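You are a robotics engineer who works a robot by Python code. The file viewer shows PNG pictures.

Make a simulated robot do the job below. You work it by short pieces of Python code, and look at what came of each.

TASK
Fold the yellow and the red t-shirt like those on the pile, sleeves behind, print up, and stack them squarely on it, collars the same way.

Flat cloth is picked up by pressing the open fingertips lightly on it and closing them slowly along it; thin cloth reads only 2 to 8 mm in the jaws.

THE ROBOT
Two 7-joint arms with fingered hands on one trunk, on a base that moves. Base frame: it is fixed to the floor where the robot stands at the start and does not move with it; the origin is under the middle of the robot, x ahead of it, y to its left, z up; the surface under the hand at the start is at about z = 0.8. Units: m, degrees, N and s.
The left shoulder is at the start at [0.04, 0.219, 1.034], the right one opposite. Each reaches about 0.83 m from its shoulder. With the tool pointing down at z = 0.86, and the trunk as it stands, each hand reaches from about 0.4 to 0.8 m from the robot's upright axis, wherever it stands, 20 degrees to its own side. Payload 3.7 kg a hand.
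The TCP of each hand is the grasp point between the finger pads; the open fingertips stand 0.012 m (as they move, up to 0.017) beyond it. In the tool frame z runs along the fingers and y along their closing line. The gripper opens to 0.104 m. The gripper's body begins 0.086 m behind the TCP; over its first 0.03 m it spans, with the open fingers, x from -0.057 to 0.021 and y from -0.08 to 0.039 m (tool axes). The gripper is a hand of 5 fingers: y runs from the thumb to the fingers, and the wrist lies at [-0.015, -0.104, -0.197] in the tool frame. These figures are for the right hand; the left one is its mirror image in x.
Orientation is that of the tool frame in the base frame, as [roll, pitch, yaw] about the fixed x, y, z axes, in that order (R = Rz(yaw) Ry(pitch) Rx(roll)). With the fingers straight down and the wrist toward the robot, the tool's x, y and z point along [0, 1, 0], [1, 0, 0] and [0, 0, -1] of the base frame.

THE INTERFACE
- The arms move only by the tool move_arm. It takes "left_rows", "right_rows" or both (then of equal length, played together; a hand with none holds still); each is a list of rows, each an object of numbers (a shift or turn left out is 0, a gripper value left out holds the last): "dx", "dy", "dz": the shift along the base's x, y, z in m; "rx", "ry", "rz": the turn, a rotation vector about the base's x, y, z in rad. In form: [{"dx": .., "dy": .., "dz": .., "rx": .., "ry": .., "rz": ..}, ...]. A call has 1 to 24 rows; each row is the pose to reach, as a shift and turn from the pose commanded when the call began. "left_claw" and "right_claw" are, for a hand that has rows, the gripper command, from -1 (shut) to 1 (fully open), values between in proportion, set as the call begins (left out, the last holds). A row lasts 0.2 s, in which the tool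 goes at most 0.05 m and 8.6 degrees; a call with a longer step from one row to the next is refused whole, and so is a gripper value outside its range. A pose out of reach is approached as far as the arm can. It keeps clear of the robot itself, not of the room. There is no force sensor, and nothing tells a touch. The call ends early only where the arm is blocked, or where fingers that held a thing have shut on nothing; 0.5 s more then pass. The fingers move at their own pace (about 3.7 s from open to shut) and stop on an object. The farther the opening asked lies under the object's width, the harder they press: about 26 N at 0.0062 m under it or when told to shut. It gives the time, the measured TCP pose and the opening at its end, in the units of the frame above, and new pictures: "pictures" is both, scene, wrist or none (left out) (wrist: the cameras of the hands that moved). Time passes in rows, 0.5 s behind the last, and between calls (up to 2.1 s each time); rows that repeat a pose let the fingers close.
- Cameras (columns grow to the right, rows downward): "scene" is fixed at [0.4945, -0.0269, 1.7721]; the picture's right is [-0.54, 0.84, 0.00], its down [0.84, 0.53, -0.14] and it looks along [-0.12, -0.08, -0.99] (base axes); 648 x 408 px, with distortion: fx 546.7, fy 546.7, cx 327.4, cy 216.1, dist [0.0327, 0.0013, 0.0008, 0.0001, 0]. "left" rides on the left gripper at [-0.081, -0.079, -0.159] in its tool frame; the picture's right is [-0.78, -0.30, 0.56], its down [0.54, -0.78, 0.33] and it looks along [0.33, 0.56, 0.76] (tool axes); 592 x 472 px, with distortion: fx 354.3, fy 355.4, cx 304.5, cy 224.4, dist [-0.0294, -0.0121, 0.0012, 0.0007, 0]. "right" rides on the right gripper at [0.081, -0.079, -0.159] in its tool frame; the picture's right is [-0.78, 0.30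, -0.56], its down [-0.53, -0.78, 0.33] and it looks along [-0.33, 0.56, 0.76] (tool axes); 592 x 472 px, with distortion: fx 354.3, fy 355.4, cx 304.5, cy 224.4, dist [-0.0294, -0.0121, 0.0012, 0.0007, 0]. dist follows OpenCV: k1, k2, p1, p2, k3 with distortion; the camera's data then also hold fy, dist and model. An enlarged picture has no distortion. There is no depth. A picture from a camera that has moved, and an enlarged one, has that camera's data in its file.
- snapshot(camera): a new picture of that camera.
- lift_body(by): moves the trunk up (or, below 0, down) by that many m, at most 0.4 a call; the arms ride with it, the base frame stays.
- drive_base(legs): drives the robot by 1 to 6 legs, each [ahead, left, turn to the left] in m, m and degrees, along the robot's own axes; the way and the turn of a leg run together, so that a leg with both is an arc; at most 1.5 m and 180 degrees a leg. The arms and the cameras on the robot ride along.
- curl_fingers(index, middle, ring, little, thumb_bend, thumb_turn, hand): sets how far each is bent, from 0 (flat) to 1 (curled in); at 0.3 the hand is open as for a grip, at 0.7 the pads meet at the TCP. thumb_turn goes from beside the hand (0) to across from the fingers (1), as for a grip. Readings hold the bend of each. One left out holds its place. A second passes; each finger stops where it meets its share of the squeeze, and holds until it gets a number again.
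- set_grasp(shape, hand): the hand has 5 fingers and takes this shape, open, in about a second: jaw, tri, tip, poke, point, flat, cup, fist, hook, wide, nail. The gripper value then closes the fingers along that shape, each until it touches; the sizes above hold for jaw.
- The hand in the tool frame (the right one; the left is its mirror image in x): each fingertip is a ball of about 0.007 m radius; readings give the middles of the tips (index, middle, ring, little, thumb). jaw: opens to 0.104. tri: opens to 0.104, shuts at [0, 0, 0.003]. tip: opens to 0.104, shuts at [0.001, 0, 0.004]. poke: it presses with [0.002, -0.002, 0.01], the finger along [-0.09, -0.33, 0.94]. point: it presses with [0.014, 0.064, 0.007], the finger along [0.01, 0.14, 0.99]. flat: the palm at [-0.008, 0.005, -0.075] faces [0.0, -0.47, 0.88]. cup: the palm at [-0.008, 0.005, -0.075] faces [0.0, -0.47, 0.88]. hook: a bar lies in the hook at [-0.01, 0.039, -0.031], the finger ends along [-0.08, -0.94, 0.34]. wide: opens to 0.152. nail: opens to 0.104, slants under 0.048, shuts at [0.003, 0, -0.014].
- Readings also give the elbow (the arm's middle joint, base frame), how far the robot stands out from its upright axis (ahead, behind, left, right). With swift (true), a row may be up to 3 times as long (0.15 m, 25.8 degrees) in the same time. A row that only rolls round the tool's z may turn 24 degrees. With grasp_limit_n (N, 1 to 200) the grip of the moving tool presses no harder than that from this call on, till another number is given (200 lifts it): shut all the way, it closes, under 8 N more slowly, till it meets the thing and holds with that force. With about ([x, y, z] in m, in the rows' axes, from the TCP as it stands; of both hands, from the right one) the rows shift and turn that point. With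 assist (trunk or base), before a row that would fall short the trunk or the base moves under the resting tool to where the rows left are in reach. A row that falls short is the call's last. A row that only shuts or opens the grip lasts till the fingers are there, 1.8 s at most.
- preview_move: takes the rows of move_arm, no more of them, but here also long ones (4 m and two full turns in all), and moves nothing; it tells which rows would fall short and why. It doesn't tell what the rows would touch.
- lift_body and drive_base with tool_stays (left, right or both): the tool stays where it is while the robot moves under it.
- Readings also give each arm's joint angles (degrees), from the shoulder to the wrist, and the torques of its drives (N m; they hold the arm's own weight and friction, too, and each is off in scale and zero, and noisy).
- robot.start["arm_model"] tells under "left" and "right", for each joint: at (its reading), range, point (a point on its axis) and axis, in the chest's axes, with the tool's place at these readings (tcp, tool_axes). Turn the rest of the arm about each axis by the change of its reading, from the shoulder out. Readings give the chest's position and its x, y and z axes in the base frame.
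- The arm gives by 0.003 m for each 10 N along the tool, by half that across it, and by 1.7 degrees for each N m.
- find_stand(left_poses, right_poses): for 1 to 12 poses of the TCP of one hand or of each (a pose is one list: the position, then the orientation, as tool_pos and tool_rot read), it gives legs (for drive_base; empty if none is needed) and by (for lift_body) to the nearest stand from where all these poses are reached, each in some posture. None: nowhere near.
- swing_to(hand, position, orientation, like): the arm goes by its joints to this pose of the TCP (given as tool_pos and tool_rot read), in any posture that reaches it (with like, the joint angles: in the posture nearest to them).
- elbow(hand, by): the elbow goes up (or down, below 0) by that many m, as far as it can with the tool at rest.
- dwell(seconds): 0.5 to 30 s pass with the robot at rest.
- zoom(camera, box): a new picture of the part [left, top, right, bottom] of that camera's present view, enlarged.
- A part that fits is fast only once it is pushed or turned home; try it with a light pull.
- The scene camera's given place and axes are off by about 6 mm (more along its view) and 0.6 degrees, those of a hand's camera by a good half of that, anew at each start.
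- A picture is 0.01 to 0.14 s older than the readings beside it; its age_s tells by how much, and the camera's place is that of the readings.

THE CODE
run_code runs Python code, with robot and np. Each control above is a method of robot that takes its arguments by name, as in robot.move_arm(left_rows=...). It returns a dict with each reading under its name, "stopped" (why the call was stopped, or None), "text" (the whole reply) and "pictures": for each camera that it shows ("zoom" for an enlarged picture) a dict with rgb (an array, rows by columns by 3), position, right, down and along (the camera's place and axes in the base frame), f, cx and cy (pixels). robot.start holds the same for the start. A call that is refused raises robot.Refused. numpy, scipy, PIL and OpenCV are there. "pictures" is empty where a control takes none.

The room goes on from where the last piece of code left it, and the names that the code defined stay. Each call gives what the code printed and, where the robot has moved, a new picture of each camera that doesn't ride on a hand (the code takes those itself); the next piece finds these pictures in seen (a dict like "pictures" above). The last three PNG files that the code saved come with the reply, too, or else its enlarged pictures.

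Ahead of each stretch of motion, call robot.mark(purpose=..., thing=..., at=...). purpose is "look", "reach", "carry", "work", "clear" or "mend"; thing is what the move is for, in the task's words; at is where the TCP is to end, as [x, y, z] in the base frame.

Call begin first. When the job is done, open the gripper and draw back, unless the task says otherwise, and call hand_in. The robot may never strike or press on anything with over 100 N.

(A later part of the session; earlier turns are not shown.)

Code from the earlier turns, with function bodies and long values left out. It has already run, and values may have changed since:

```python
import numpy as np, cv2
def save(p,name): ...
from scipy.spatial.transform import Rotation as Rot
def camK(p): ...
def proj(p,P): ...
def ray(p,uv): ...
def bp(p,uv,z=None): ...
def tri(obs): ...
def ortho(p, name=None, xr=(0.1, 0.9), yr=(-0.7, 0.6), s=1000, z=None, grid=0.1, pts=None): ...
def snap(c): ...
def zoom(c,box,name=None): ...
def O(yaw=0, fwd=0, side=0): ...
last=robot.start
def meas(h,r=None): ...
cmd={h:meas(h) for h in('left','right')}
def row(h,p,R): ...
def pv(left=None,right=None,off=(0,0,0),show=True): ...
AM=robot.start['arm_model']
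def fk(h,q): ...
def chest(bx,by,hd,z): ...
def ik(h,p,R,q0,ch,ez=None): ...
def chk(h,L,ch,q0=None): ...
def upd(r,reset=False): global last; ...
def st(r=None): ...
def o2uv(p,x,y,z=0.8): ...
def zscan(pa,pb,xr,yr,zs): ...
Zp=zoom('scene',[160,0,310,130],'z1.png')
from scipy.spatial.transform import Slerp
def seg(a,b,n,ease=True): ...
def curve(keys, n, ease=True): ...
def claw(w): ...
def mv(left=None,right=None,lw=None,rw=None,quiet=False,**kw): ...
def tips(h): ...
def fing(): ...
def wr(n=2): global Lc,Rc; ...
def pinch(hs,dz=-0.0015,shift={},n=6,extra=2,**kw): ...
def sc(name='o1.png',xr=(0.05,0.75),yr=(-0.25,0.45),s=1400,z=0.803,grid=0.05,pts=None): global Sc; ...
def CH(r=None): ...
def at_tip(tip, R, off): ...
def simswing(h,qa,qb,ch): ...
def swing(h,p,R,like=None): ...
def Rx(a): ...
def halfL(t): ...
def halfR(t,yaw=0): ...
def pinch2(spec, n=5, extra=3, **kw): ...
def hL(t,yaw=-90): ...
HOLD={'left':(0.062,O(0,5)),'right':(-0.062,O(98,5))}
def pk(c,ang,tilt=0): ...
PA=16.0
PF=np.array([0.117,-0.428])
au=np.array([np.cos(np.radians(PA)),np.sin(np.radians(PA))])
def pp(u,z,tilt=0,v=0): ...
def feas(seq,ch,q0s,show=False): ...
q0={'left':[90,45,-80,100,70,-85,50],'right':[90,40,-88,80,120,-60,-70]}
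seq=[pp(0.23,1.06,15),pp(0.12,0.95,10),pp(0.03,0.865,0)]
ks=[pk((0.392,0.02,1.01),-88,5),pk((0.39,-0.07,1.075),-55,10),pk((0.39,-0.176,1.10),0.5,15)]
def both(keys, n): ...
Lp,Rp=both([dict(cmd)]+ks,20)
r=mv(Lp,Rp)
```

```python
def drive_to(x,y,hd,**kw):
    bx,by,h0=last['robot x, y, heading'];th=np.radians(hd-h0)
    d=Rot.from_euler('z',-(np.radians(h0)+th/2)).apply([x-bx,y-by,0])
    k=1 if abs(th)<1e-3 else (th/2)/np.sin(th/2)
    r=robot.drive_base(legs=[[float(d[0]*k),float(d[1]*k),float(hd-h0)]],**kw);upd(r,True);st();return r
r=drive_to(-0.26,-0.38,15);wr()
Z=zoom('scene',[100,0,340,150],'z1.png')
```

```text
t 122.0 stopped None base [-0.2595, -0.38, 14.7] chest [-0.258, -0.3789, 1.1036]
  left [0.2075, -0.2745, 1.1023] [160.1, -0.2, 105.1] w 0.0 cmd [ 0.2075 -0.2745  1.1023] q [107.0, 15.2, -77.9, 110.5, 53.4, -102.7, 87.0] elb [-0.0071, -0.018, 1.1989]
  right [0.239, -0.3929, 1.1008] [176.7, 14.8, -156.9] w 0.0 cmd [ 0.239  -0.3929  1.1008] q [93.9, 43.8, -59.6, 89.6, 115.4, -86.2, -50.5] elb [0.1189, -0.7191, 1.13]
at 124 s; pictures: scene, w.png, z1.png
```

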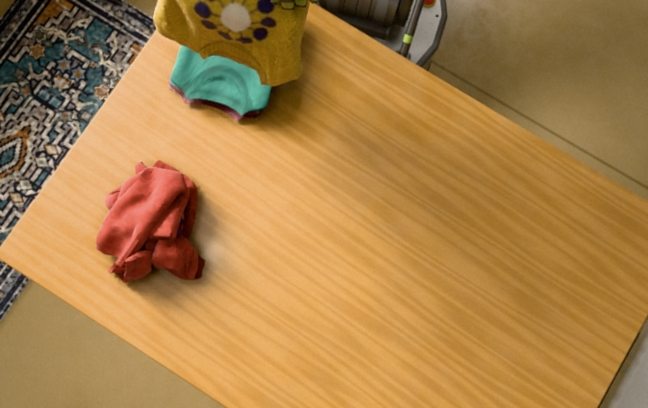

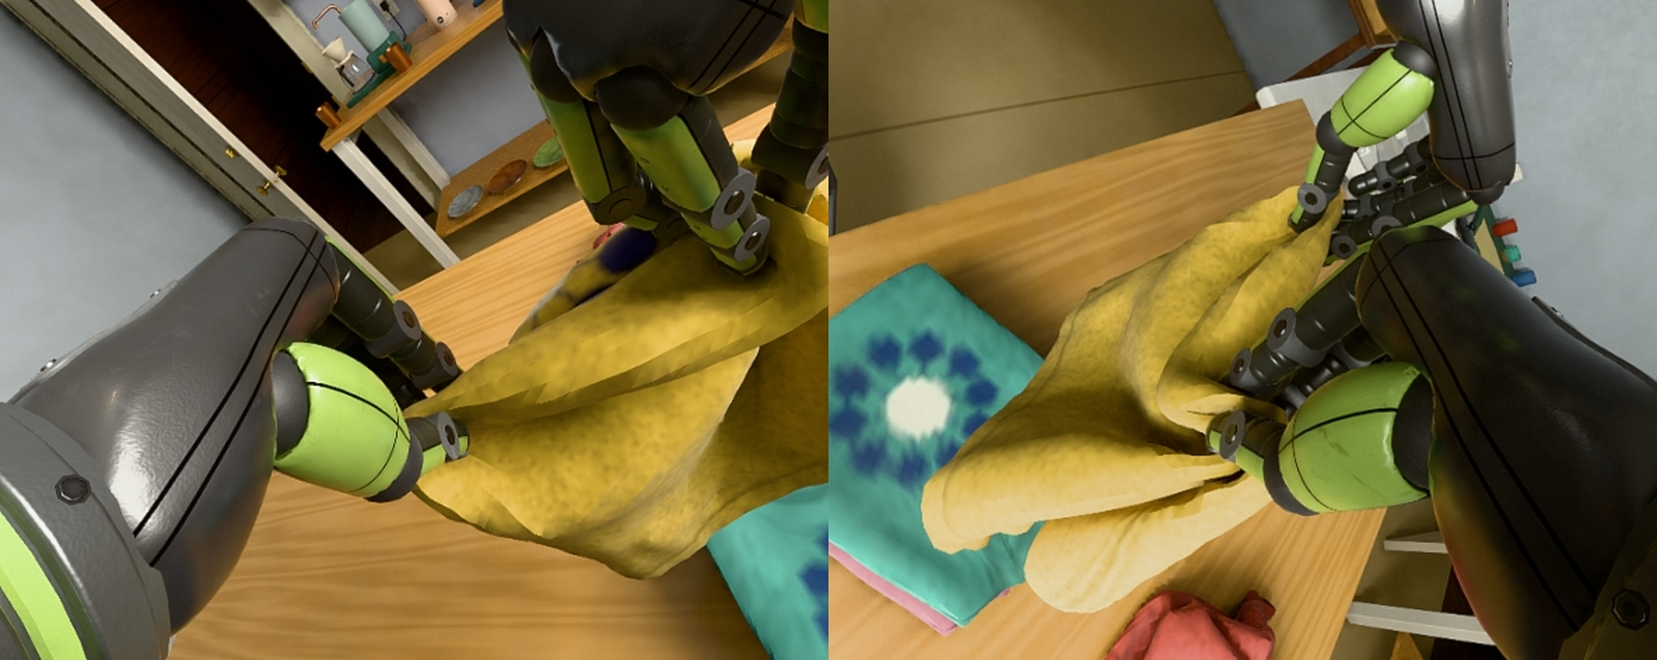

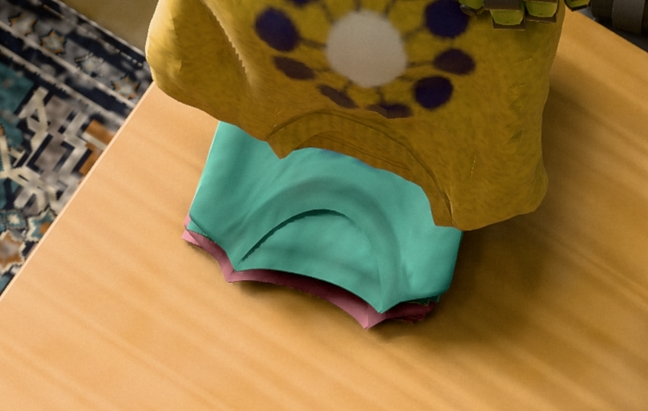

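```python
ZR=zoom('right',[0,170,300,470],'z2.png')
# flower centre and near-left corner of the pile: right hand camera against the earlier scene zoom
fc_s=(336,103); cn_s=(506,33)
print('flower',tri([(Zp,fc_s),(Rc,((918-829)/1.4,405/1.4))]))
print('corner',tri([(Zp,cn_s),(Rc,((924-829)/1.4,265/1.4))]))
for z in (0.835,0.845):
    print(z,bp(Rc,[((918-829)/1.4,405/1.4),((924-829)/1.4,265/1.4),((953-829)/1.4,622/1.4)],z),bp(Zp,[fc_s,cn_s,(121,250)],z))
print('pink corner',bp(Rc,[((948-829)/1.4,634/1.4)],0.815),bp(Zp,[(111,272)],0.815))
ortho(Rc,'o1.png',xr=(0.03,0.38),yr=(-0.58,-0.25),s=2500,z=0.84,grid=0.05)
ortho(Zp,'o2.png',xr=(0.03,0.38),yr=(-0.58,-0.25),s=2500,z=0.84,grid=0.05)
```

```text
flower (array([ 0.1896, -0.4101,  0.8463]), [0.0014, 0.0014])
corner (array([ 0.1045, -0.3532,  0.8434]), [0.0044, 0.0044])
0.835 [[ 0.1916 -0.4076  0.835 ]
 [ 0.1074 -0.3516  0.835 ]
 [ 0.3239 -0.468   0.835 ]] [[ 0.1846 -0.4141  0.835 ]
 [ 0.0965 -0.3552  0.835 ]
 [ 0.3232 -0.4676  0.835 ]]
0.845 [[ 0.1909 -0.4105  0.845 ]
 [ 0.1089 -0.3558  0.845 ]
 [ 0.3199 -0.4693  0.845 ]] [[ 0.1879 -0.4099  0.845 ]
 [ 0.1007 -0.3517  0.845 ]
 [ 0.325  -0.4629  0.845 ]]
pink corner [[ 0.3357 -0.4719  0.815 ]] [[ 0.3335 -0.4743  0.815 ]]
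at 124 s; pictures: z2.png, o1.png, o2.png
```

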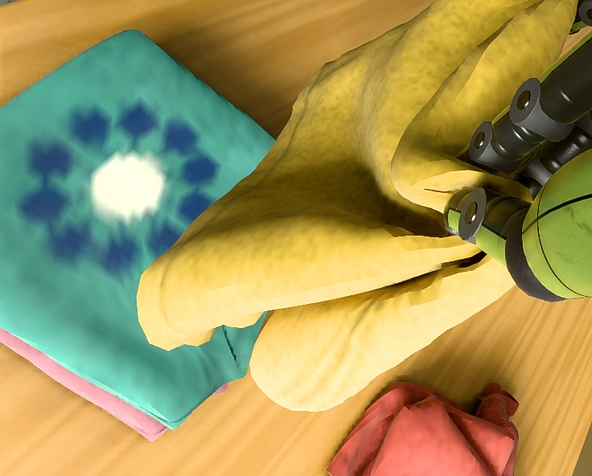

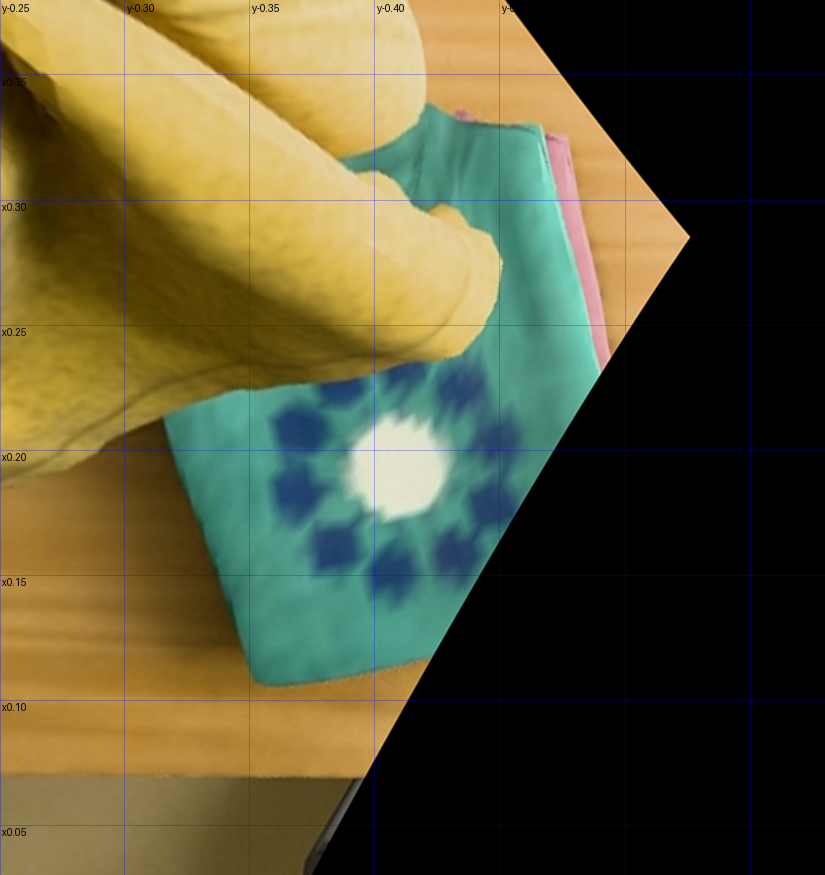

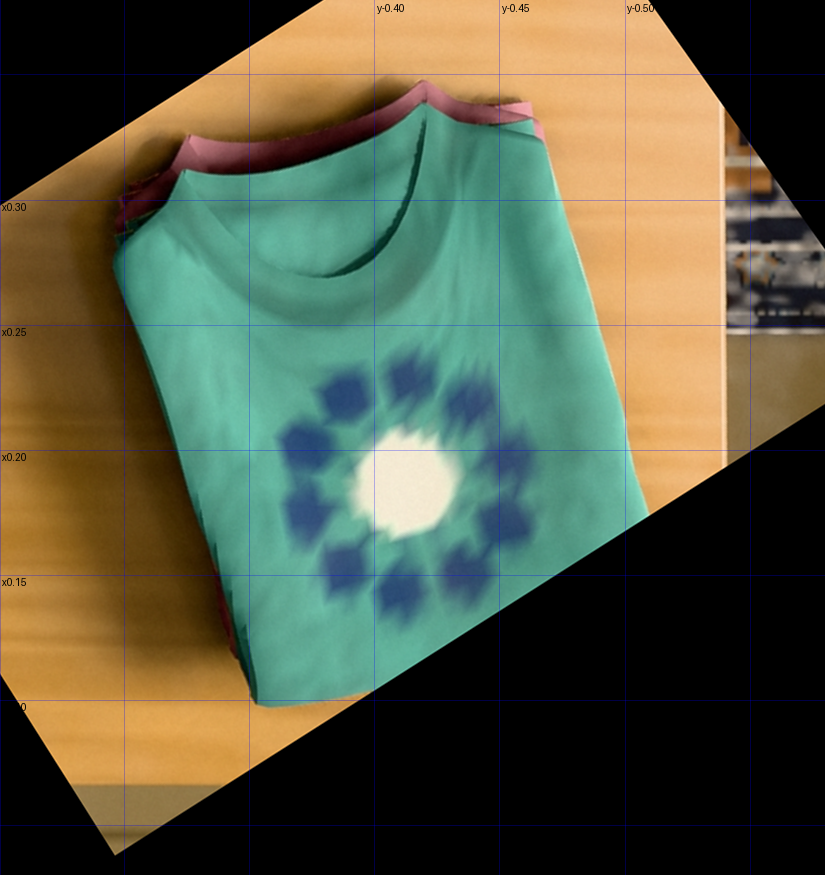

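```python
c=(cmd['left'][0]+cmd['right'][0])/2;ang=np.radians(14.9);U=np.array([np.cos(ang),np.sin(ang),0]);V=np.array([-U[1],U[0],0])
def rel(P): P=np.atleast_2d(P)-c;return np.round(np.c_[P@U,P@V,P[:,2]],3)
for z in(0.90,0.92,0.94):
    print(z,rel(bp(Z,[(280,158),(447,228),(152,80),(543,195),(365,50)],z)).tolist())
print('right shoulder',[ (rel(t[0]),t[1]) for t in [tri([(Z,(160,88)),(ZR,(300,408))])]])
for z in(0.92,0.94):
    print('hemR',rel(bp(ZR,[(140,300),(165,348)],z)).tolist(),'hemL',rel(bp(Lc,[(645/1.4,577/1.4),(830/1.4,470/1.4)],z)).tolist(),rel(bp(Rc,[((1080-829)/1.4,305/1.4)],z)).tolist())
print(rel(tri([(Lc,(645/1.4,577/1.4)),(Rc,((1075-829)/1.4,310/1.4))])[0]))
```

```text
0.9 [[0.029, -0.088, -0.202], [0.041, 0.024, -0.202], [0.005, -0.182, -0.202], [0.003, 0.074, -0.202], [-0.054, -0.061, -0.202]]
0.92 [[0.036, -0.081, -0.182], [0.048, 0.029, -0.182], [0.013, -0.172, -0.182], [0.011, 0.078, -0.182], [-0.045, -0.055, -0.182]]
0.94 [[0.043, -0.074, -0.162], [0.055, 0.034, -0.162], [0.02, -0.163, -0.162], [0.019, 0.081, -0.162], [-0.036, -0.048, -0.162]]
right shoulder [(array([[ 0.044, -0.133, -0.108]]), [0.0004, 0.0004])]
hemR [[-0.019, -0.122, -0.182], [0.006, -0.132, -0.182]] hemL [[-0.014, 0.056, -0.182], [-0.001, -0.054, -0.182]] [[-0.032, 0.031, -0.182]]
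hemR [[-0.024, -0.125, -0.162], [-0.001, -0.134, -0.162]] hemL [[-0.022, 0.051, -0.162], [-0.009, -0.052, -0.162]] [[-0.036, 0.018, -0.162]]
[[-0.008  0.064 -0.233]]
at 124 s; pictures: none, as the robot has not moved
```

```python
PA=16.3;PF=np.array([0.123,-0.436]);au=np.array([np.cos(np.radians(PA)),np.sin(np.radians(PA))])
robot.mark(purpose='carry',thing='yellow t-shirt',at=[0.14,-0.367,0.86])
ks=[pp(0.225,1.055,10,0.027),pp(0.238,1.01,5,0.027),pp(0.18,0.993,0,0.022),pp(0.115,0.962,-3,0.012)]
Lp,Rp=both([dict(cmd)]+ks,16)
q=pv(Lp+[pp(0.03,0.86)['left']],Rp+[pp(0.03,0.86)['right']])
if 'every row' in q['text']:
    r=mv(Lp,Rp);wr();Z=zoom('scene',[120,0,330,140],'z1.png')
```

```text
every row is in reach
left fingertips at the last pose, as now bent (base frame): [[0.139, -0.371, 0.855], [0.134, -0.352, 0.855], [0.126, -0.339, 0.859], [0.121, -0.325, 0.872], [0.119, -0.367, 0.855]]
right fingertips at the last pose, as now bent (base frame): [[0.159, -0.482, 0.856], [0.179, -0.478, 0.856], [0.194, -0.474, 0.86], [0.207, -0.467, 0.872], [0.168, -0.495, 0.856]]
t 127.4 stopped None base [-0.2595, -0.38, 14.7] chest [-0.2576, -0.3793, 1.1044]
  left [0.212, -0.3327, 0.9613] [177.7, -0.2, 106.2] w 0.0 cmd [ 0.2126 -0.3327  0.962 ] q [93.0, 5.4, -83.7, 99.7, 54.4, -98.6, 90.9] elb [0.0269, -0.066, 1.1241]
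  right [0.2466, -0.4516, 0.961] [174.5, -2.9, -155.3] w 0.0 cmd [ 0.2474 -0.4517  0.962 ] q [78.3, 47.9, -63.1, 82.3, 119.3, -90.8, -61.5] elb [0.1071, -0.7392, 1.0679]
at 128 s; pictures: scene, w.png, z1.png
```

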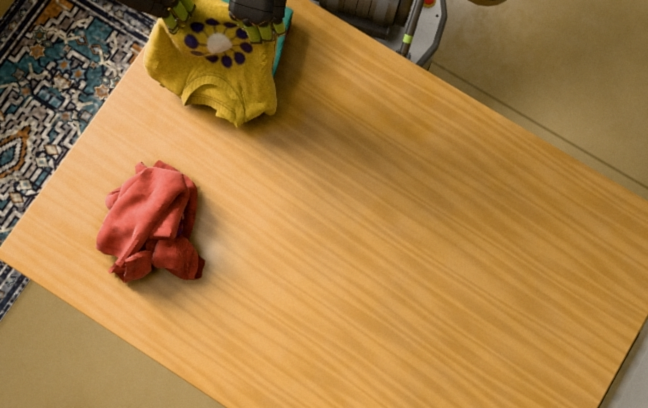

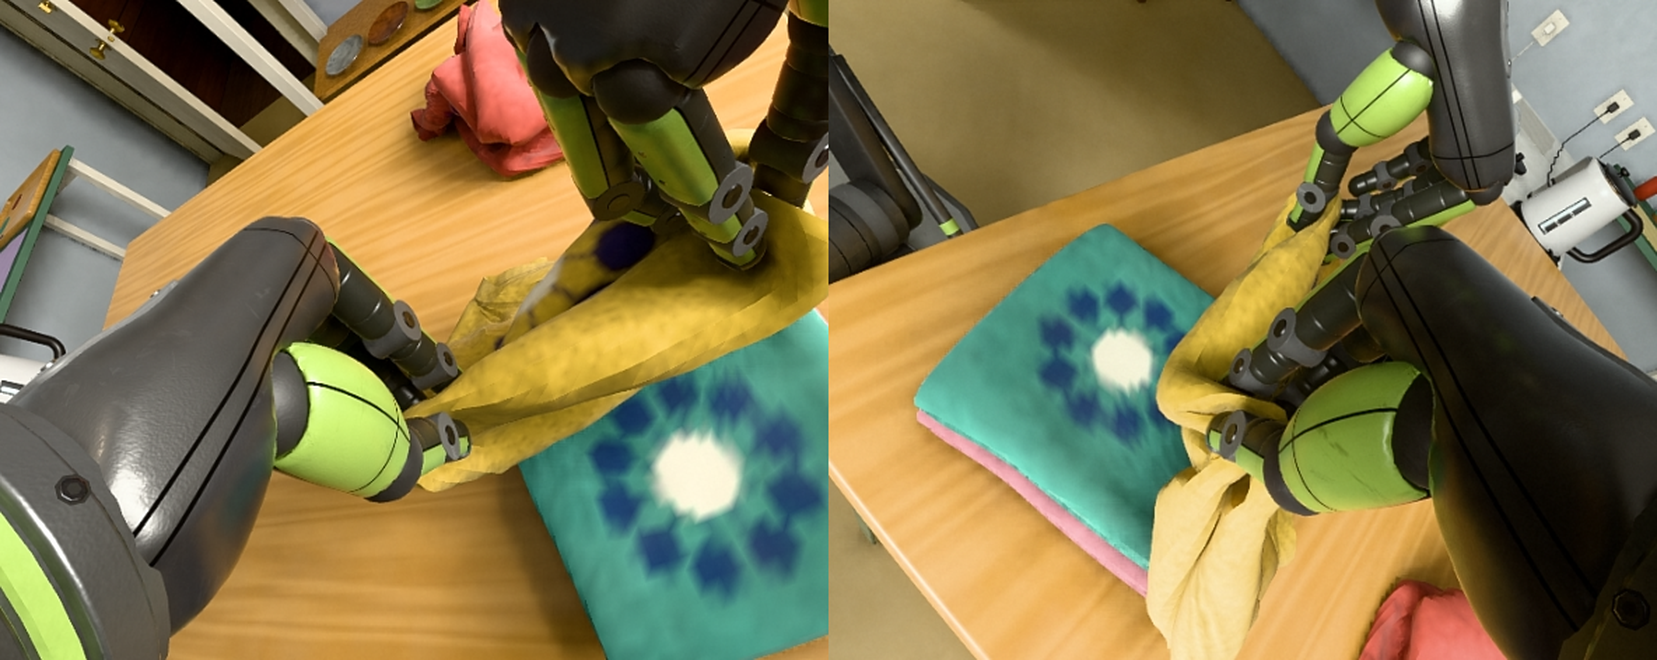

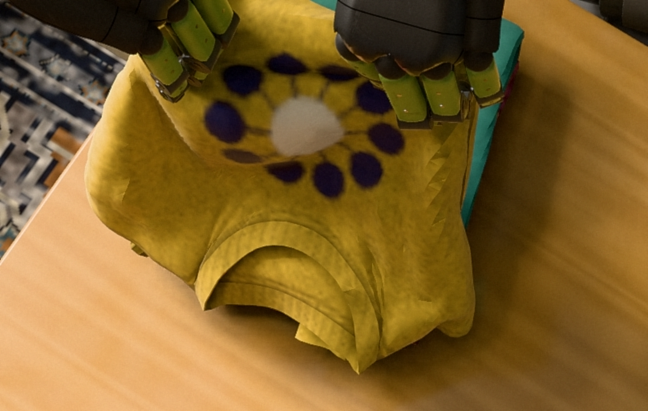

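```python
def pp2(u,z,v=0,tilt=0,dl=0.003):
    k=pp(u,z,tilt,v)
    return {'left':(k['left'][0]+np.r_[au*dl,0],k['left'][1]),'right':(k['right'][0]-np.r_[au*dl,0],k['right'][1])}
Lp,Rp=both([dict(cmd),pp2(0.062,0.915,0.007,-4),pp2(0.03,0.868,0.003,0)],8)
r=mv(Lp,Rp);wr();Z=zoom('scene',[120,0,330,140],'z1.png')
ortho(Z,'o1.png',xr=(0.03,0.40),yr=(-0.6,-0.23),s=2200,z=0.85,grid=0.05)
```

```text
t 129.9 stopped None base [-0.2595, -0.38, 14.7] chest [-0.2581, -0.3796, 1.103]
  left [0.1356, -0.3646, 0.8675] [174.8, 0.0, 106.3] w 0.0 cmd [ 0.1364 -0.3644  0.868 ] q [84.3, 0.8, -95.0, 112.8, 43.4, -104.0, 109.9] elb [0.0321, -0.0911, 1.0699]
  right [0.165, -0.4849, 0.868] [174.8, -0.1, -155.6] w 0.0 cmd [ 0.1655 -0.4851  0.868 ] q [61.3, 64.2, -62.7, 106.9, 116.0, -74.2, -64.2] elb [0.04, -0.813, 1.0378]
at 131 s; pictures: scene, w.png, z1.png, o1.png
```

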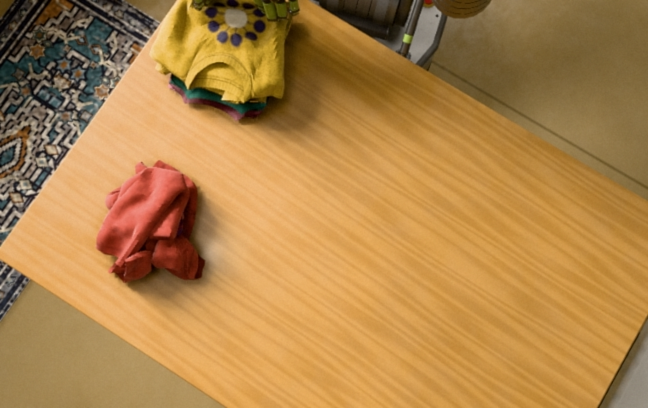

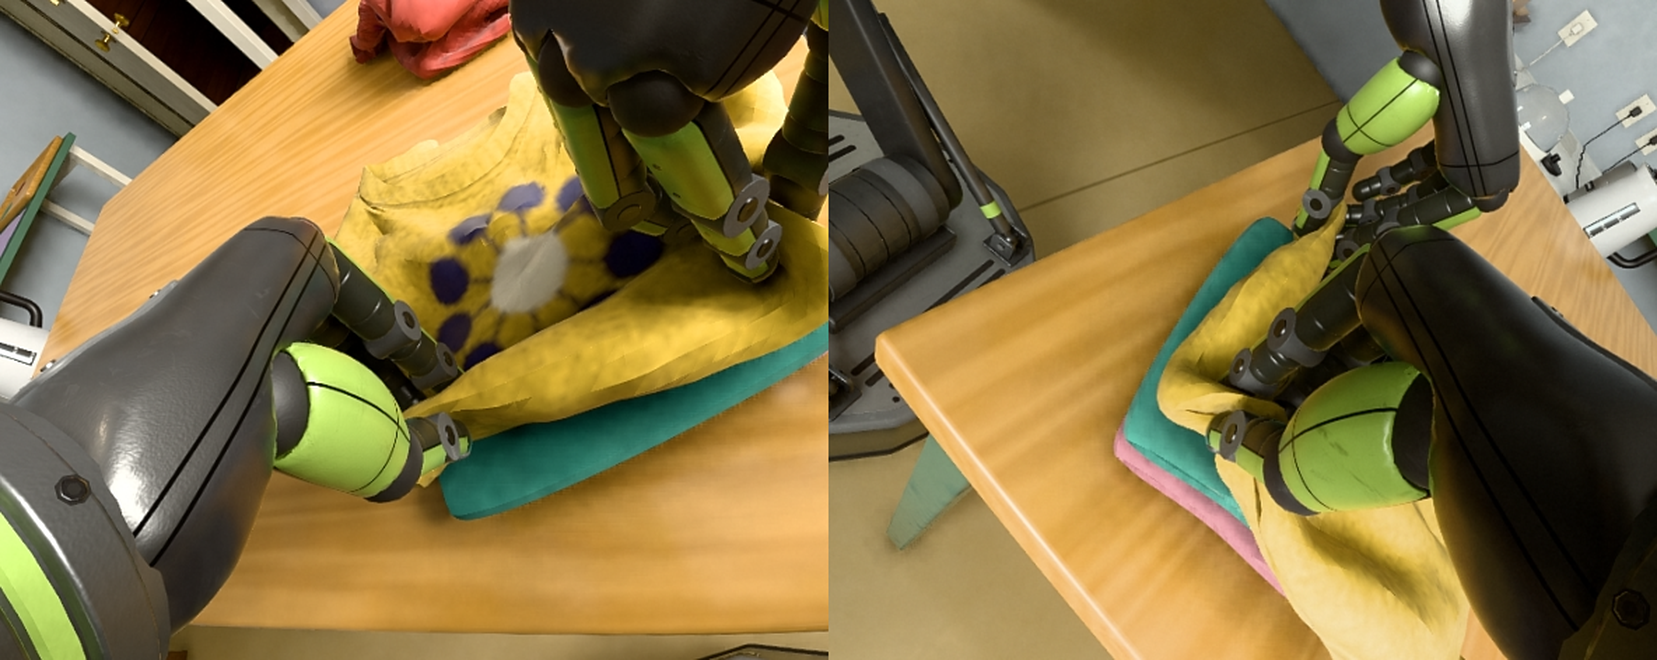

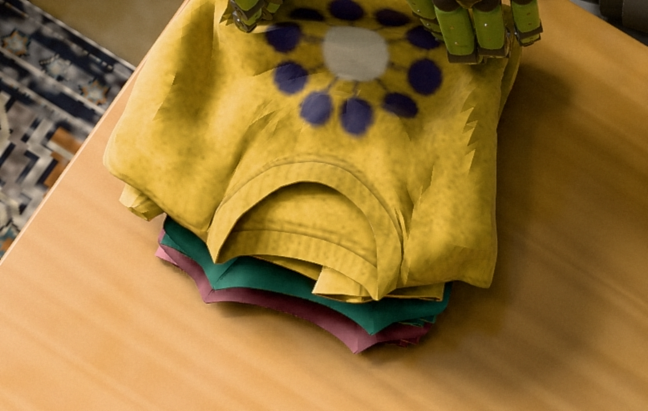

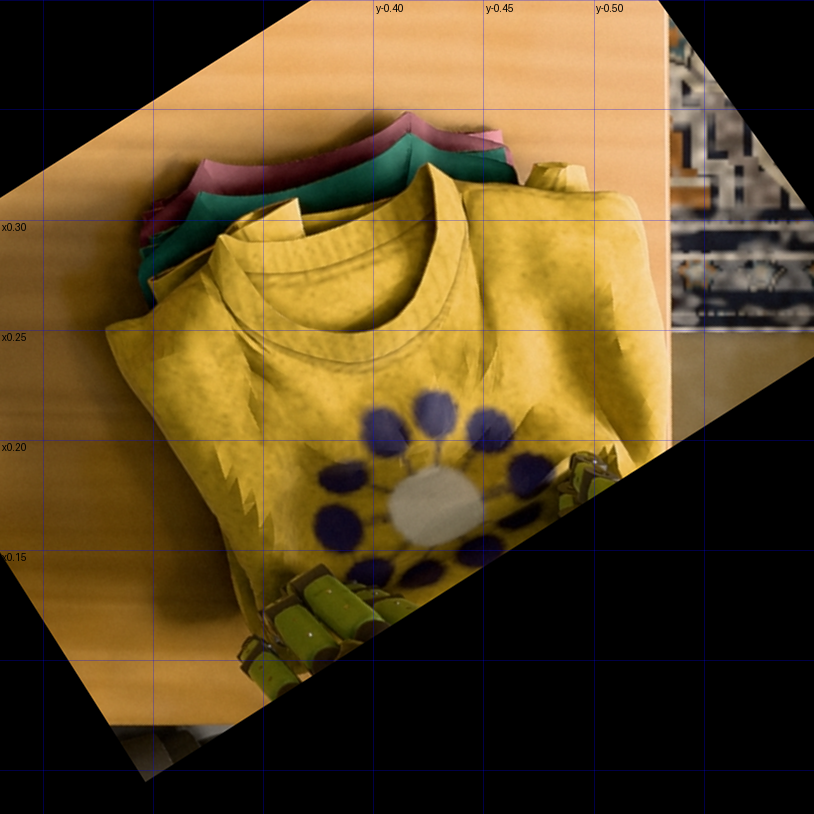

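```python
robot.mark(purpose='mend',thing='yellow t-shirt',at=[0.34,0.06,0.825])
Lp,Rp=both([dict(cmd),pp(0.07,0.935,0),pp(0.14,1.01,0),pp(0.17,1.085,0,0.03)],12)
r=mv(Lp,Rp,quiet=True)
r=drive_to(-0.10,0.10,0);wr()
c=(cmd['left'][0]+cmd['right'][0])/2;print(c)
ks=[pk((0.53,0.02,1.02),0,5),pk((0.55,0.02,0.968),0,3),pk((0.49,0.015,0.95),0,0),pk((0.42,0.008,0.915),0,-3),pk((0.365,0.003,0.865),0,-3),pk((0.335,0.0,0.818),0,0)]
Lp,Rp=both([dict(cmd)]+ks,20)
q=pv(Lp,Rp)
```

```text
t 138.8 stopped None base [-0.1011, 0.1021, 0.2] chest [-0.0973, 0.1031, 1.1036]
  left [0.4228, 0.0513, 1.084] [175.1, 0.0, 92.1] w 0.0 cmd [0.4228 0.0513 1.084 ] q [106.6, 6.6, -78.9, 85.7, 63.8, -96.6, 76.8] elb [0.242, 0.3409, 1.1992]
  right [0.4266, -0.0732, 1.0844] [174.8, -0.2, -170.3] w 0.0 cmd [ 0.4266 -0.0732  1.0844] q [94.4, 33.1, -60.3, 58.9, 117.5, -103.1, -60.5] elb [0.214, -0.273, 1.135]
[ 0.4247  -0.01095  1.0842 ]
right hand would fall short: row 7, 8, 9 (row 7: joint 4 at its end (1 is at the shoulder); short by 0.026 m and 0.0 degrees; another posture of the arm reaches the last pose; with assist the robot looks for a place from which the rows are in reach)
left fingertips at the last pose, as now bent (base frame): [[0.339, 0.055, 0.815], [0.339, 0.075, 0.814], [0.335, 0.089, 0.817], [0.335, 0.104, 0.83], [0.321, 0.063, 0.813]]
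right fingertips at the last pose, as now bent (base frame): [[0.326, -0.056, 0.814], [0.347, -0.058, 0.815], [0.362, -0.058, 0.819], [0.377, -0.055, 0.831], [0.332, -0.071, 0.815]]
at 140 s; pictures: scene, w.png
```

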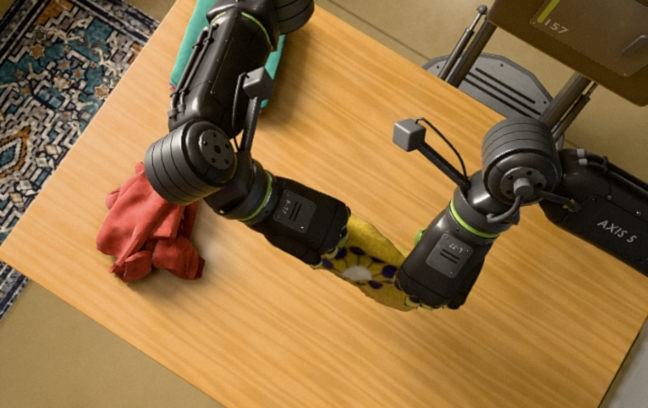

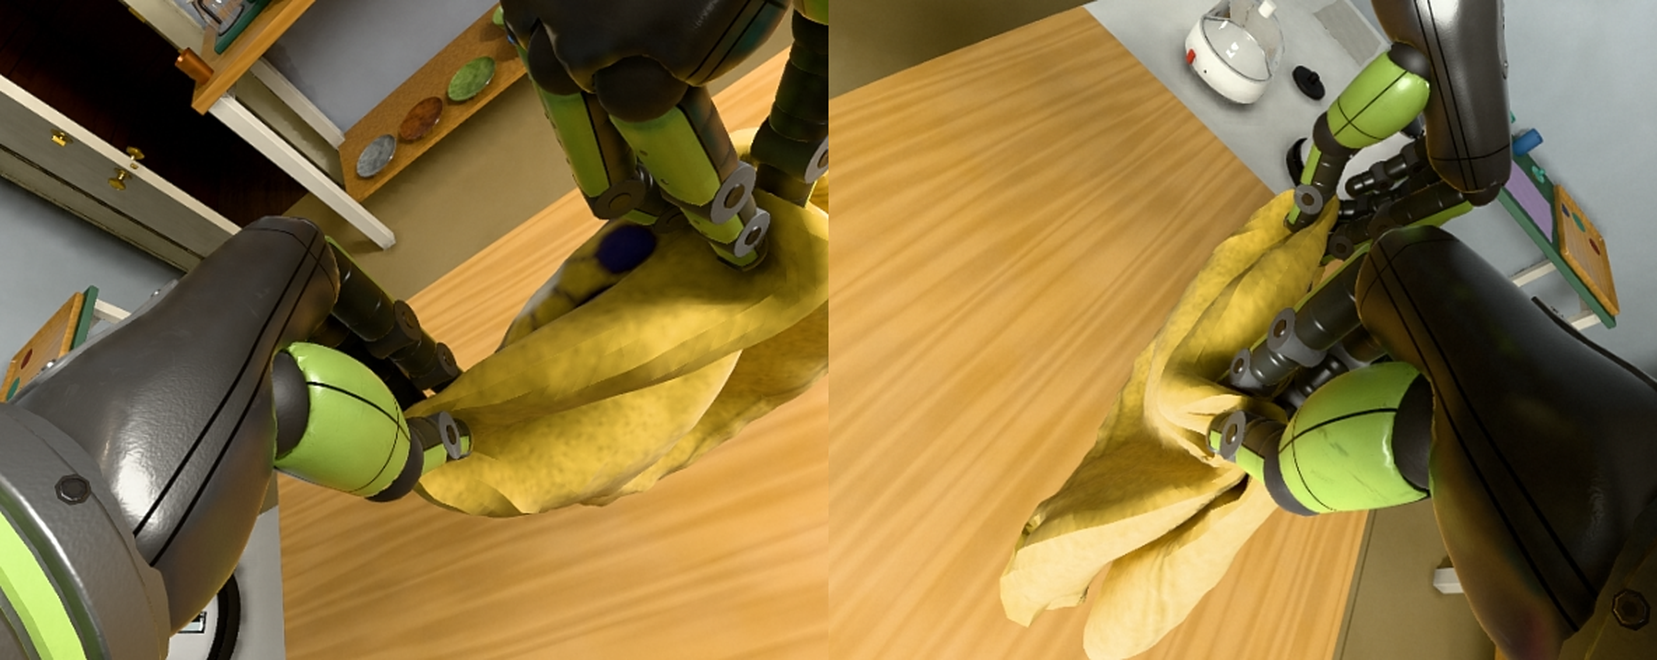

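```python
ks=[pk((0.50,0.10,1.03),0,10),pk((0.515,0.122,1.0),0,10),pk((0.48,0.118,0.968),0,5),pk((0.42,0.11,0.922),0,0),pk((0.368,0.103,0.868),0,-2),pk((0.338,0.10,0.818),0,0)]
Lp,Rp=both([dict(cmd)]+ks,18)
q=pv(Lp,Rp)
if 'every row' in q['text']:
    r=mv(Lp,Rp,quiet=True)
    robot.mark(purpose='clear',thing='yellow t-shirt',at=[0.35,0.2,0.9])
    def back(h,d): 
        p,R=cmd[h];y=R.apply([0,1,0]);y[2]=0;y/=np.linalg.norm(y);return p-y*d
    a={h:seg(cmd[h],(back(h,0.014)+[0,0,0.002],cmd[h][1]),5) for h in cmd}
    a['left']+=curve([a['left'][-1],(a['left'][-1][0]+[-0.003,0.005,0.05],O(-10,5)),((0.38,0.22,0.93),O(-45,5))],8)
    a['right']+=curve([a['right'][-1],(a['right'][-1][0]+[0,-0.005,0.05],O(95,5)),((0.38,-0.03,0.93),O(80,5))],8)
    r=mv(a['left'],a['right'],0.036,0.036);wr();sc(z=0.815,xr=(0.05,0.75),yr=(-0.25,0.45))
```

```text
every row is in reach
left fingertips at the last pose, as now bent (base frame): [[0.342, 0.155, 0.815], [0.342, 0.175, 0.814], [0.338, 0.189, 0.817], [0.338, 0.204, 0.83], [0.324, 0.163, 0.813]]
right fingertips at the last pose, as now bent (base frame): [[0.329, 0.044, 0.814], [0.35, 0.042, 0.815], [0.365, 0.042, 0.819], [0.38, 0.045, 0.831], [0.335, 0.029, 0.815]]
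t 148.9 stopped None base [-0.101, 0.1023, 0.1] chest [-0.0985, 0.104, 1.1025]
  left [0.3797, 0.2189, 0.9295] [174.8, 0.1, 45.0] w 0.0359 cmd [0.38 0.22 0.93] q [92.6, 52.8, -90.3, 114.6, 77.7, -50.8, 21.8] elb [0.1461, 0.564, 1.1118]
  right [0.3795, -0.0294, 0.9303] [175.0, -0.2, 170.1] w 0.0365 cmd [ 0.38 -0.03  0.93] q [73.6, 48.3, -64.0, 97.2, 104.7, -69.9, -35.9] elb [0.158, -0.339, 1.0481]
at 149 s; pictures: scene, w.png, o1.png
```

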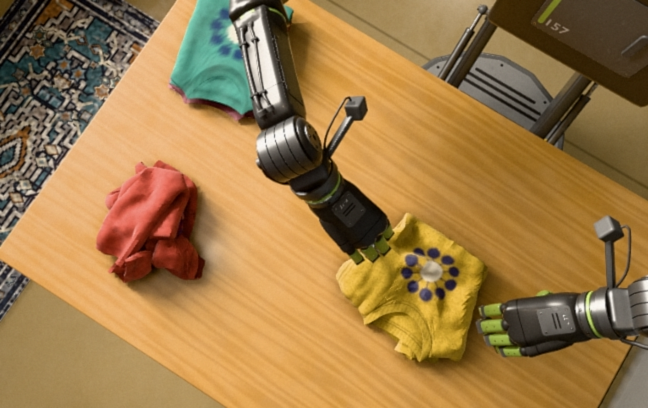

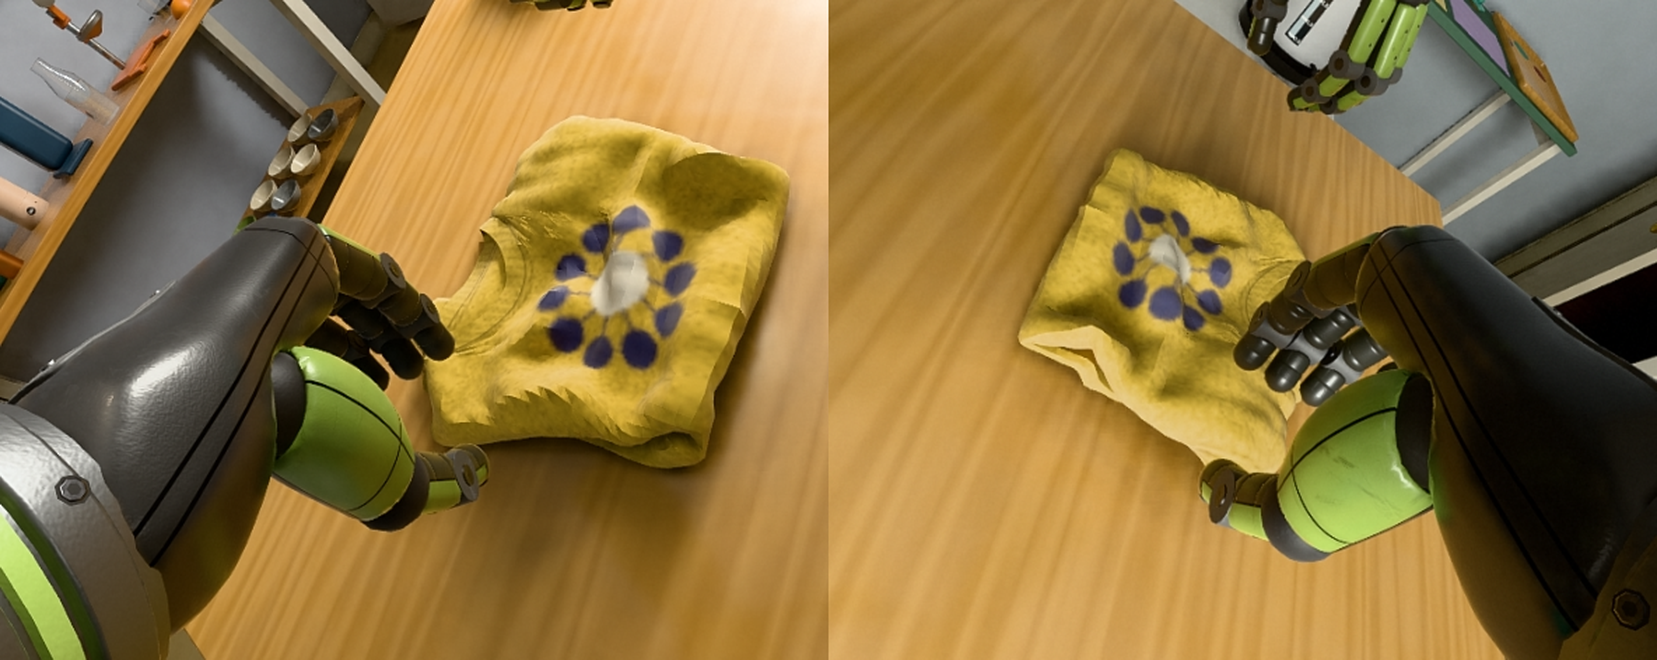

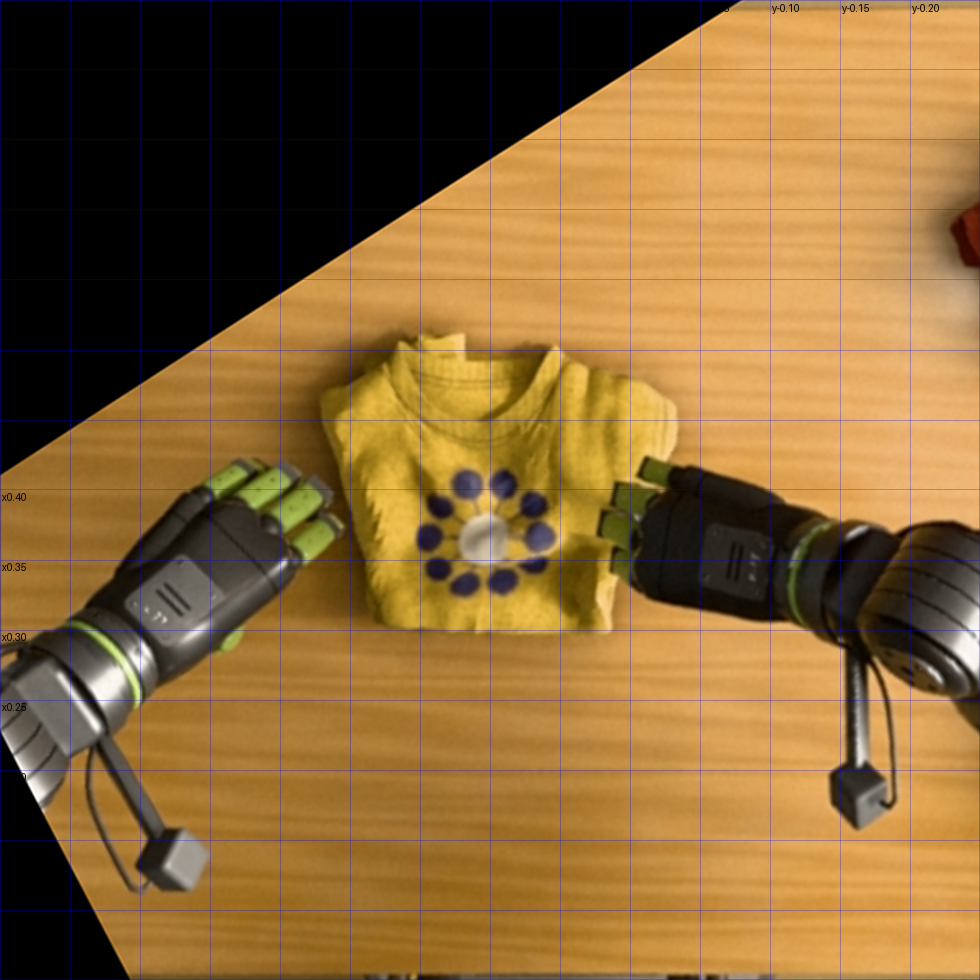

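```python
robot.mark(purpose='mend',thing='yellow t-shirt',at=[0.448,0.214,0.81])
hl=(np.array([0.448,0.216,0.875]),O(-85,2));hr=(np.array([0.452,0.008,0.875]),O(85,2))
Lp,Rp=both([dict(cmd),{'left':hl,'right':hr}],8)
q=pv(Lp,Rp)
if 'every row' in q['text']:
    r=mv(Lp,Rp,0.032,0.032);wr()
    ortho(Lc,'o1.png',xr=(0.3,0.55),yr=(0.0,0.3),s=2500,z=0.812,grid=0.02,pts=list(tips('left')));ortho(Rc,'o2.png',xr=(0.3,0.55),yr=(-0.1,0.2),s=2500,z=0.812,grid=0.02,pts=list(tips('right')))
```

```text
every row is in reach
left fingertips at the last pose, as now bent (base frame): [[0.444, 0.19, 0.872], [0.461, 0.191, 0.872], [0.477, 0.192, 0.876], [0.492, 0.192, 0.888], [0.446, 0.241, 0.871]]
right fingertips at the last pose, as now bent (base frame): [[0.448, 0.034, 0.872], [0.465, 0.032, 0.872], [0.481, 0.031, 0.876], [0.496, 0.032, 0.888], [0.449, -0.018, 0.872]]
t 151.6 stopped None base [-0.101, 0.1022, 0.1] chest [-0.0976, 0.1041, 1.1036]
  left [0.4476, 0.2153, 0.875] [177.9, 0.0, 5.1] w 0.0324 cmd [0.448 0.216 0.875] q [82.3, 35.4, -83.2, 73.9, 113.9, -64.8, -53.9] elb [0.2061, 0.492, 1.071]
  right [0.4513, 0.0084, 0.875] [178.1, 0.0, 174.8] w 0.0313 cmd [0.452 0.008 0.875] q [73.4, 31.6, -67.2, 73.0, 101.2, -72.4, -49.9] elb [0.211, -0.265, 1.0321]
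at 152 s; pictures: scene, w.png, o1.png, o2.png
```

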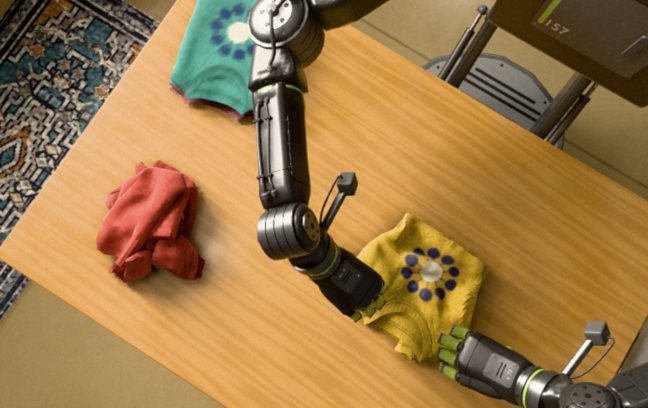

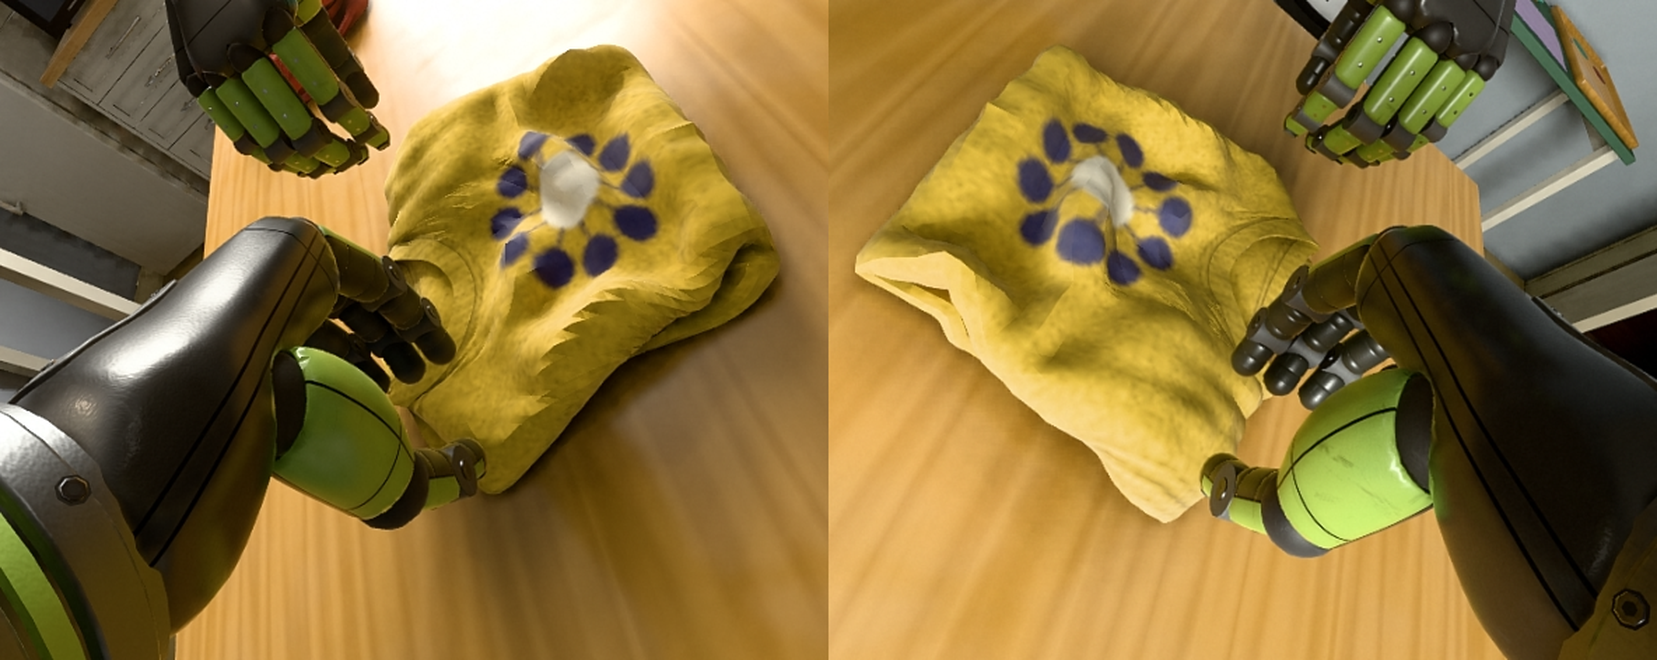

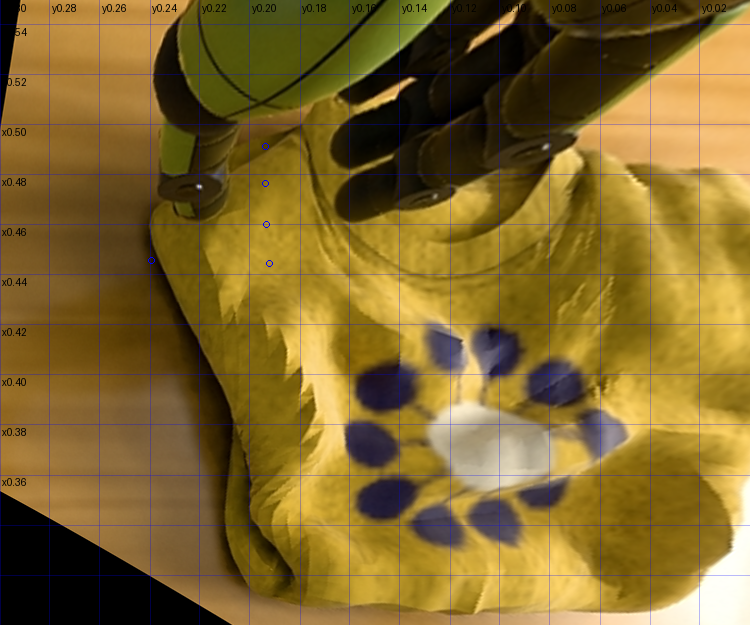

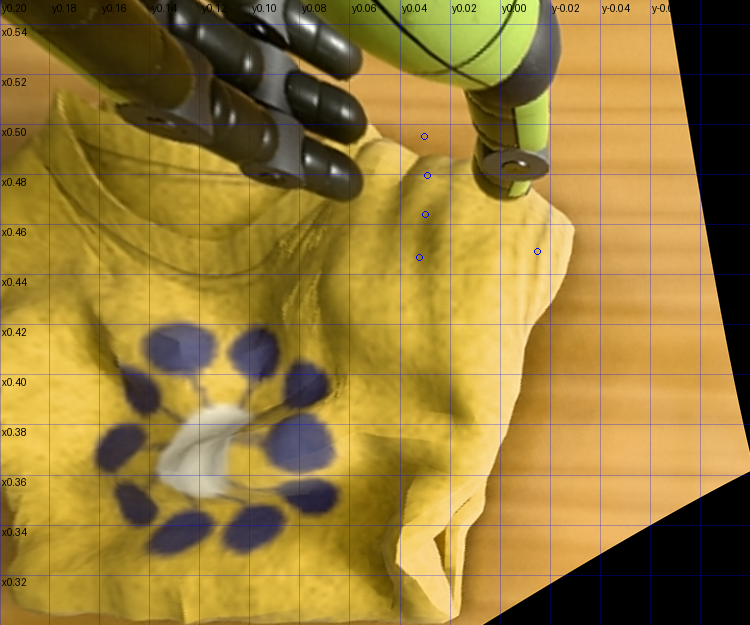

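```python
TH32=np.array([0,-0.0235,0.003])
RL=O(-85,3);RR_=O(85,3)
gL=(at_tip((0.452,0.245,0.805),RL,TH32),RL);gR=(at_tip((0.452,-0.035,0.8055),RR_,TH32),RR_)
r=mv(seg(cmd['left'],gL,6),seg(cmd['right'],gR,6))
r=pinch2({'left':(-0.0005,0.008),'right':(-0.0005,0.008)},n=5,extra=2)
Lp=seg(cmd['left'],(cmd['left'][0]+[-0.02,0.003,0.06],RL),5);Rp=seg(cmd['right'],(cmd['right'][0]+[-0.02,-0.003,0.06],RR_),5)
r=mv(Lp,Rp);wr();fing()
```

```text
t 153.3 stopped None base [-0.101, 0.1023, 0.1] chest [-0.0986, 0.1042, 1.1037]
  left [0.4541, 0.2212, 0.8105] [176.8, -0.1, 5.0] w 0.0327 cmd [0.454  0.2218 0.8092] q [75.6, 33.8, -83.7, 68.2, 114.4, -60.7, -62.0] elb [0.2049, 0.484, 1.0381]
  right [0.4529, -0.0106, 0.8121] [177.0, 0.1, 174.9] w 0.0319 cmd [ 0.454  -0.0118  0.8097] q [66.5, 32.3, -66.4, 69.2, 100.9, -68.7, -58.3] elb [0.1981, -0.268, 1.0011]
t 155.1 stopped None base [-0.101, 0.1022, 0.1] chest [-0.0988, 0.104, 1.1036]
  left [0.4543, 0.2121, 0.8106] [176.8, -0.1, 4.9] w 0.0 cmd [0.4547 0.2138 0.8087] q [75.6, 32.8, -83.8, 68.0, 114.0, -60.4, -61.2] elb [0.2079, 0.479, 1.038]
  right [0.4541, -0.0022, 0.8131] [176.8, 0.1, 174.9] w 0.0 cmd [ 0.4547 -0.0038  0.8092] q [67.6, 31.5, -68.3, 68.8, 101.9, -67.5, -57.8] elb [0.202, -0.2641, 1.0039]
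t 156.7 stopped None base [-0.101, 0.1023, 0.1] chest [-0.098, 0.1041, 1.103]
  left [0.434, 0.2155, 0.8694] [176.8, -0.1, 5.1] w 0.0 cmd [0.4347 0.2168 0.8687] q [81.7, 38.0, -84.2, 78.2, 114.5, -62.2, -53.2] elb [0.198, 0.5031, 1.068]
  right [0.434, -0.0068, 0.8693] [177.2, 0.1, 174.8] w 0.0 cmd [ 0.4347 -0.0068  0.8692] q [71.3, 36.1, -66.6, 78.6, 102.0, -71.1, -49.4] elb [0.1962, -0.287, 1.026]
left bend [0.66, 0.72, 0.72, 0.72, 0.7, 1.0] 
 tool [[-0.0075, 0.0064, 0.0049], [0.0128, -0.0001, 0.003], [0.0274, 0.0006, -0.0002], [0.0436, 0.0015, -0.0124], [-0.0006, -0.0068, 0.0029]] 
 tq [24.07, 0.4, 6.46, -0.95, 0.3, 0.2, 0.06]
right bend [0.66, 0.72, 0.72, 0.72, 0.7, 1.0] 
 tool [[0.0106, 0.0096, 0.0053], [-0.0118, 0.0002, 0.0038], [-0.0277, -0.0009, -0.0001], [-0.0433, 0.0016, -0.0124], [0.004, -0.0059, 0.0031]] 
 tq [16.92, 0.39, 5.92, 1.25, 0.31, 0.24, -0.08]
at 157 s; pictures: scene, w.png
```

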